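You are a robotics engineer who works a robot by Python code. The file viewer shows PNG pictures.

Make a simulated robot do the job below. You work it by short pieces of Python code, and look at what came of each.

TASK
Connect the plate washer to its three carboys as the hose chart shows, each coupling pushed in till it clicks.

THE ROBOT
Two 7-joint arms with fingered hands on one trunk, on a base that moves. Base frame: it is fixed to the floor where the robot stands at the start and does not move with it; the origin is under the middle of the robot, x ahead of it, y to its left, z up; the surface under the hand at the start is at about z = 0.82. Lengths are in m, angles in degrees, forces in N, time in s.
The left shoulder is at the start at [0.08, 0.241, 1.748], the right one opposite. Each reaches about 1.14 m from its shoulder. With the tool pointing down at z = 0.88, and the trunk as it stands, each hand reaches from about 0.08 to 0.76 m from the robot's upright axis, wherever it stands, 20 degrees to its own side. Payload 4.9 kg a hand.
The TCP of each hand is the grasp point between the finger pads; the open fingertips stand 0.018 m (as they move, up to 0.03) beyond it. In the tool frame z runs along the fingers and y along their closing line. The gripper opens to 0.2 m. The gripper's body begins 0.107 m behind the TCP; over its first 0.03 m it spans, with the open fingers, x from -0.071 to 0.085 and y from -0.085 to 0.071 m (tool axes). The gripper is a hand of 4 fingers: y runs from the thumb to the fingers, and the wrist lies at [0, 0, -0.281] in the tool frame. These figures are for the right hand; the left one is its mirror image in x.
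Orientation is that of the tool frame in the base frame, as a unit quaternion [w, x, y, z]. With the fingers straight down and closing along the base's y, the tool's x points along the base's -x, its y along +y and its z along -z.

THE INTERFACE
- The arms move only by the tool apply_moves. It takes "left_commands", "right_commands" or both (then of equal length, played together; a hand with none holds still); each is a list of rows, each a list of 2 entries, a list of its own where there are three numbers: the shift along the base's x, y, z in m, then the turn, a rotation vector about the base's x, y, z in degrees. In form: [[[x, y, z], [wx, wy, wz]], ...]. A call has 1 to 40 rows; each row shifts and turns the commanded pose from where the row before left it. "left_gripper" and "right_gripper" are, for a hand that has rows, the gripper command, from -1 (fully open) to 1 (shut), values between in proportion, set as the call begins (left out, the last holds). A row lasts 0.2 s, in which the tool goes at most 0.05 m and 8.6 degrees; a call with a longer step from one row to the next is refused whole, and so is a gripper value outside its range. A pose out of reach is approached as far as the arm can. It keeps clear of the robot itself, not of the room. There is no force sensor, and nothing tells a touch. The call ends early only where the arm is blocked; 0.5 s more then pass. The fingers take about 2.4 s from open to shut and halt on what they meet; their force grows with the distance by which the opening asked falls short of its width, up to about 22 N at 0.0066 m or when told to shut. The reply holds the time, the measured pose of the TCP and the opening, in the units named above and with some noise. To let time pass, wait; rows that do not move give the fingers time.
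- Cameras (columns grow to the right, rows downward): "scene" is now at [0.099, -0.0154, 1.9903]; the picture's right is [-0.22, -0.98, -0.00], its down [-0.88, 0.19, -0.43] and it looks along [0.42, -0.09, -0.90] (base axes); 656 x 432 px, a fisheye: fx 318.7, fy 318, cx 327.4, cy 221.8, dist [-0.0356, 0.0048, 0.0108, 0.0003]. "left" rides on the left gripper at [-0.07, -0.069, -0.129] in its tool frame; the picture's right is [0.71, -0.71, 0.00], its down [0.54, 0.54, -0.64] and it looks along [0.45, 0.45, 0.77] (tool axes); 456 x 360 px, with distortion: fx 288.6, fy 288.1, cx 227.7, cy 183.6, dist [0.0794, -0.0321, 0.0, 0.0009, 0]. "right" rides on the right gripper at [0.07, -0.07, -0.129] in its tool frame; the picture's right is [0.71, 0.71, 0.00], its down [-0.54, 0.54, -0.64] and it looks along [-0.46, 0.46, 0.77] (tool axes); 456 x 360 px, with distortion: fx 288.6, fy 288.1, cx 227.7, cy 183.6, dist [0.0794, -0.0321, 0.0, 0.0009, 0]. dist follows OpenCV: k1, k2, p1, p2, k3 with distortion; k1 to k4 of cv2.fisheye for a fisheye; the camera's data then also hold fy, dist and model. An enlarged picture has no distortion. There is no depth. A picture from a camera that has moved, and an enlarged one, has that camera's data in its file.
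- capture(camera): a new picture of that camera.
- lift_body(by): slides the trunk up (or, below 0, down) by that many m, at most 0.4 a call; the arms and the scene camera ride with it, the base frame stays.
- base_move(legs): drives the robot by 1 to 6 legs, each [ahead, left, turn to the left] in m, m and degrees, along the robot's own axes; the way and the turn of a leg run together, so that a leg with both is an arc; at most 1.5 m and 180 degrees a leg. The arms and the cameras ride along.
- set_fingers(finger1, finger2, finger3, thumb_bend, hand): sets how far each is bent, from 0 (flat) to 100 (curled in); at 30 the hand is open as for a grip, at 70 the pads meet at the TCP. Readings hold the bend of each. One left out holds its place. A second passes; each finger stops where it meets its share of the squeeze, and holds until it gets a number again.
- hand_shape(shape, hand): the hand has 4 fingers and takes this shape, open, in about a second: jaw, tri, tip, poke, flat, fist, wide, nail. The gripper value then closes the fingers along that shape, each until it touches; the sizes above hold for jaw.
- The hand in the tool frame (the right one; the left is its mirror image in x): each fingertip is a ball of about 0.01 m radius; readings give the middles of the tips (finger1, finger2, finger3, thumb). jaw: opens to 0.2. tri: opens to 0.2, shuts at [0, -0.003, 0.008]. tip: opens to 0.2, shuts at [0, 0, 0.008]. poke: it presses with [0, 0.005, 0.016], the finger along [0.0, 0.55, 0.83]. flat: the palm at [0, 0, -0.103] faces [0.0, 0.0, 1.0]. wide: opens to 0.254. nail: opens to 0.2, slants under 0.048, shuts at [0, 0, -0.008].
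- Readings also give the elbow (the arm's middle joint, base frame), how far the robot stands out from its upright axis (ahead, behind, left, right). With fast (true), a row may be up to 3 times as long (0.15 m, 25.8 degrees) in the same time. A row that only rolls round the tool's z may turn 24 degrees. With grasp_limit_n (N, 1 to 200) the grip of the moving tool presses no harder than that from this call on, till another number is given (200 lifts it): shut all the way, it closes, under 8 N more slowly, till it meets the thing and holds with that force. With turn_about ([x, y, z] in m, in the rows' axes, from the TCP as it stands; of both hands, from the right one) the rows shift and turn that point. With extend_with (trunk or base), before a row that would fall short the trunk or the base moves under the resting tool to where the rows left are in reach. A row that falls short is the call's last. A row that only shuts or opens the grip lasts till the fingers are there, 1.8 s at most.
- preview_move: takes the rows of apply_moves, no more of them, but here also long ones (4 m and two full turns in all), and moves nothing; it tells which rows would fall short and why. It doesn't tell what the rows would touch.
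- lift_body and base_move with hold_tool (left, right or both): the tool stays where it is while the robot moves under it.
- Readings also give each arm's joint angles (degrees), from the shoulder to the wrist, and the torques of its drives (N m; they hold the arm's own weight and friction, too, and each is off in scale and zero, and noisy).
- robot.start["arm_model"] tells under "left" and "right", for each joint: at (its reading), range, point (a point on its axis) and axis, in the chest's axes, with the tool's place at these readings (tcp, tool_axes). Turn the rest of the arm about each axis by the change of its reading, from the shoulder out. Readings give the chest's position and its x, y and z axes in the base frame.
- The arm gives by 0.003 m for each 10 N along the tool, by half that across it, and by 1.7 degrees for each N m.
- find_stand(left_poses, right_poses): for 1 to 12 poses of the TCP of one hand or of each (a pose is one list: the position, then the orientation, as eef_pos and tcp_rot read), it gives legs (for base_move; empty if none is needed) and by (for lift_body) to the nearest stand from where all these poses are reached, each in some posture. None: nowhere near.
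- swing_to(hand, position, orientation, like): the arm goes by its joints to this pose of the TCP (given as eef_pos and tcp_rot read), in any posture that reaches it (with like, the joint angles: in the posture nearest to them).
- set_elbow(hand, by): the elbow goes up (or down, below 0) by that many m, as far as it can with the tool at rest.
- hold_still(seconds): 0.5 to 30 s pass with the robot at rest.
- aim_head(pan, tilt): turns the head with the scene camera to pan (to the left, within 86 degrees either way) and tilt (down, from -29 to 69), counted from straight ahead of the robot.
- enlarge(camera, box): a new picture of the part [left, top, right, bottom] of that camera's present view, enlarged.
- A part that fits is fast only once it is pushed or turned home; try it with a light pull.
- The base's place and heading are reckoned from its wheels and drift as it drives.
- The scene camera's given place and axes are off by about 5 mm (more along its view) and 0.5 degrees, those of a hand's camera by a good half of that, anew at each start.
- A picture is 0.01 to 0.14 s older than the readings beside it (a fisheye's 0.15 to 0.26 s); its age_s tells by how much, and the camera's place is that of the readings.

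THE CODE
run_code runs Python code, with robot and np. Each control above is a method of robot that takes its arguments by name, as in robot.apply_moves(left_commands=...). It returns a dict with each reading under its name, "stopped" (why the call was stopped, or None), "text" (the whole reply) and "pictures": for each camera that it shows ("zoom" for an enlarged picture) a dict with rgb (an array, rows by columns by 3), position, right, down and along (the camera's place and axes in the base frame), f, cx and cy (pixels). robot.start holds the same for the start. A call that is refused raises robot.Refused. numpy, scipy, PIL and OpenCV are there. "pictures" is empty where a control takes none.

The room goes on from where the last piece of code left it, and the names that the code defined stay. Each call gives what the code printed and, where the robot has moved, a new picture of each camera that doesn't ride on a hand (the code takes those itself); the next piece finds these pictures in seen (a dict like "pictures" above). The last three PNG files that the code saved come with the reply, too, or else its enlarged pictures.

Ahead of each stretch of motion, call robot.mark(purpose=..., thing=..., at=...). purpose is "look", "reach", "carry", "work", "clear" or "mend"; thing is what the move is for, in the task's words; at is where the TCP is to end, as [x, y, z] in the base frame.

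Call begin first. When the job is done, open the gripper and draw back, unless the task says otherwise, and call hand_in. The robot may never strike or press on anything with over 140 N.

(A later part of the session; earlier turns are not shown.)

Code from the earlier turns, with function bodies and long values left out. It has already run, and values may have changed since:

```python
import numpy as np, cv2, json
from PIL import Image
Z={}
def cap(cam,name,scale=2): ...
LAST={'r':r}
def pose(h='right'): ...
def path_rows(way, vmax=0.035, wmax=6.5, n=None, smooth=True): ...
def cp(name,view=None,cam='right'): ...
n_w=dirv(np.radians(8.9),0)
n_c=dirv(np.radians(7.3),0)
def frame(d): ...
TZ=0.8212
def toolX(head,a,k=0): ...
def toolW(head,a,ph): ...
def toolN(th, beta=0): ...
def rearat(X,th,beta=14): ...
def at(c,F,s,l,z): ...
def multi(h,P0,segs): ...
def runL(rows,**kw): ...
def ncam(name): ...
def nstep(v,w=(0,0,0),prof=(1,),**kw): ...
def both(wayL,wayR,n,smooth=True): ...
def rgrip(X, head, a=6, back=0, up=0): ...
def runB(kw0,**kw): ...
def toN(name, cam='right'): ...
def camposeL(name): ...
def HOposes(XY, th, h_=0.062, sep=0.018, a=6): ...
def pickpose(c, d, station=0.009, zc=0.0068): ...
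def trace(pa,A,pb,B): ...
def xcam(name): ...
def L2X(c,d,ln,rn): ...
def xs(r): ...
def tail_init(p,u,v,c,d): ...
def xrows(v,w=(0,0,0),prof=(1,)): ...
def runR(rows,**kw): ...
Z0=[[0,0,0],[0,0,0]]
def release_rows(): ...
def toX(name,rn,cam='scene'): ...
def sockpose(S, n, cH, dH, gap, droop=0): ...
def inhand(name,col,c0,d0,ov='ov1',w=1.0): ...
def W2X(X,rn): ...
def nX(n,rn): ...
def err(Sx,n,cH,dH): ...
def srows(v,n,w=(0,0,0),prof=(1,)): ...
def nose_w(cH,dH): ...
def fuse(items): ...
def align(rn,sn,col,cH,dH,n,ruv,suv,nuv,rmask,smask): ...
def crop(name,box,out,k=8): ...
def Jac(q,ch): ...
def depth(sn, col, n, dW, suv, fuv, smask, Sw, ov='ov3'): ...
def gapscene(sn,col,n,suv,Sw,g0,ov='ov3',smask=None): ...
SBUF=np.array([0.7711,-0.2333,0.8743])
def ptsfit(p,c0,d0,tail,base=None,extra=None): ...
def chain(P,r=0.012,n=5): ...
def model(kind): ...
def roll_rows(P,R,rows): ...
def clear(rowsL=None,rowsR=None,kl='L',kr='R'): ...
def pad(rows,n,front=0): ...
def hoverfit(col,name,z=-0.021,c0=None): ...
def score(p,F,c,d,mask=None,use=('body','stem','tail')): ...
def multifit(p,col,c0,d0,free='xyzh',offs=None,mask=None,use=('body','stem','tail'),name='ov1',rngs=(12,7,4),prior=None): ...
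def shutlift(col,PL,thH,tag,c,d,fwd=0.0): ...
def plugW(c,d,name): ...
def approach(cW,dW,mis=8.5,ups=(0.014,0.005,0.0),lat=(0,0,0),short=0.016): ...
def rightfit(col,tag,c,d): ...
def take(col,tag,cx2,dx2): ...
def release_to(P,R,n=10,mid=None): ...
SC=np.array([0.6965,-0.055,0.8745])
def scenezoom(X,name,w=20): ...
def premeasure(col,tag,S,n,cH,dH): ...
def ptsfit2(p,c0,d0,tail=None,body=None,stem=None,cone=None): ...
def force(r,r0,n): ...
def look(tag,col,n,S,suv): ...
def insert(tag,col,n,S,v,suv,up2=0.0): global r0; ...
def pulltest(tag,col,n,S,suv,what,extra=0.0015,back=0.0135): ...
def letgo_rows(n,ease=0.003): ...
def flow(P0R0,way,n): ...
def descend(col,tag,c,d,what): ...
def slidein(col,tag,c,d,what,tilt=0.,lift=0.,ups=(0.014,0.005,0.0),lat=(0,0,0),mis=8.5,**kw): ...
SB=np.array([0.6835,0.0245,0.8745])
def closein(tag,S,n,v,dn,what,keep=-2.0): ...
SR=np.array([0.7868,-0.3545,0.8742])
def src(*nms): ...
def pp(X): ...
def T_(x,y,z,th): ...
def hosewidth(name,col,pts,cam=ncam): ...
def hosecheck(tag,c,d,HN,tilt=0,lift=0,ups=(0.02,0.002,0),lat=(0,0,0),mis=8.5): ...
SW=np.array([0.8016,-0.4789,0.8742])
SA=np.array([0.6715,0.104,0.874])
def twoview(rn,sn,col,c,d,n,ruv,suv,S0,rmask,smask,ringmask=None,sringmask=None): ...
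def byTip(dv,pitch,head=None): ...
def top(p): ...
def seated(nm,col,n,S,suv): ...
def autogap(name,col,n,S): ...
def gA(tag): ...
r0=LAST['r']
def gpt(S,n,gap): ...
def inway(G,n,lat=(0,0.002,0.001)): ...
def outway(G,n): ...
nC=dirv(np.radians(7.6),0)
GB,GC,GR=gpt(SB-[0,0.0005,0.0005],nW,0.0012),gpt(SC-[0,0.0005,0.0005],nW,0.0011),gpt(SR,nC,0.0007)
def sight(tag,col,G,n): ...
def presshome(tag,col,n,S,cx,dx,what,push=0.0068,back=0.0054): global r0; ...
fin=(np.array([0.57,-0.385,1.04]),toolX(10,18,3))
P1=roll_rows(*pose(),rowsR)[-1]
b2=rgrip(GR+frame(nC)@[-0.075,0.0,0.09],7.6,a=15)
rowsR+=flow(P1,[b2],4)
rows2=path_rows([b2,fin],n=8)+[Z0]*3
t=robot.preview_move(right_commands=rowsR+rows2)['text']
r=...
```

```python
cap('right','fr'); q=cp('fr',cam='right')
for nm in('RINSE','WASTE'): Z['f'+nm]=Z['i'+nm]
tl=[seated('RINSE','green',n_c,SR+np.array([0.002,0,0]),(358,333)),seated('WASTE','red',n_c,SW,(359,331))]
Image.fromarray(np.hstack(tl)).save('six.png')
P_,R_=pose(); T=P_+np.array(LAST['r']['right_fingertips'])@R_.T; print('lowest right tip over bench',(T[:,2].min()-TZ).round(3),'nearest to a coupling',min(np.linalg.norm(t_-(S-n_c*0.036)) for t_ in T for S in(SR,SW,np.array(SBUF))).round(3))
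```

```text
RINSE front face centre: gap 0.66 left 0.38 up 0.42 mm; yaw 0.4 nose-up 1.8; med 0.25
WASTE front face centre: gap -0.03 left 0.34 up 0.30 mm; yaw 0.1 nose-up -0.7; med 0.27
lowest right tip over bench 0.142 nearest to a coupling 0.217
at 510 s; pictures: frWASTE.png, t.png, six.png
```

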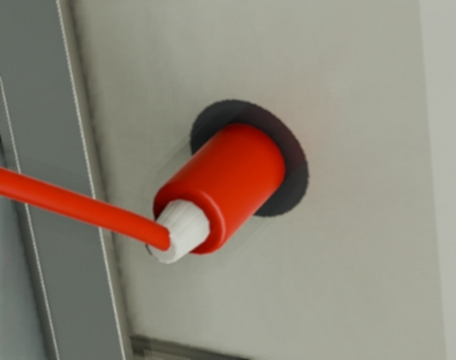

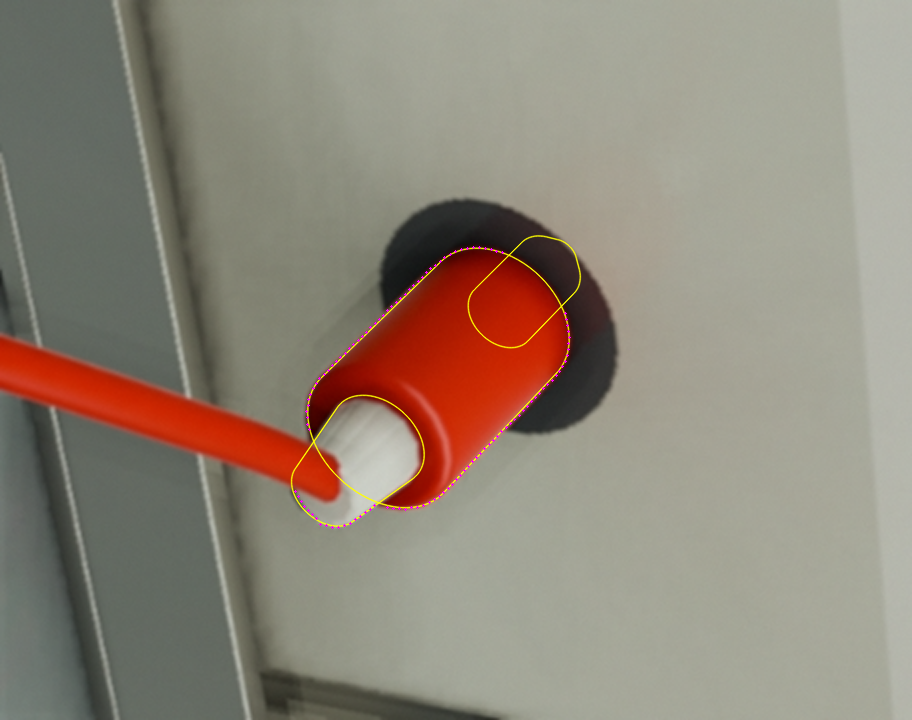

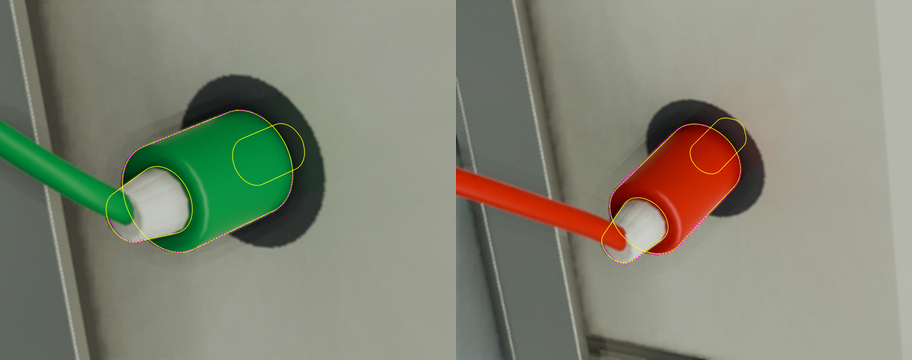

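Request:
hand_in()

```text
Handed in.
```

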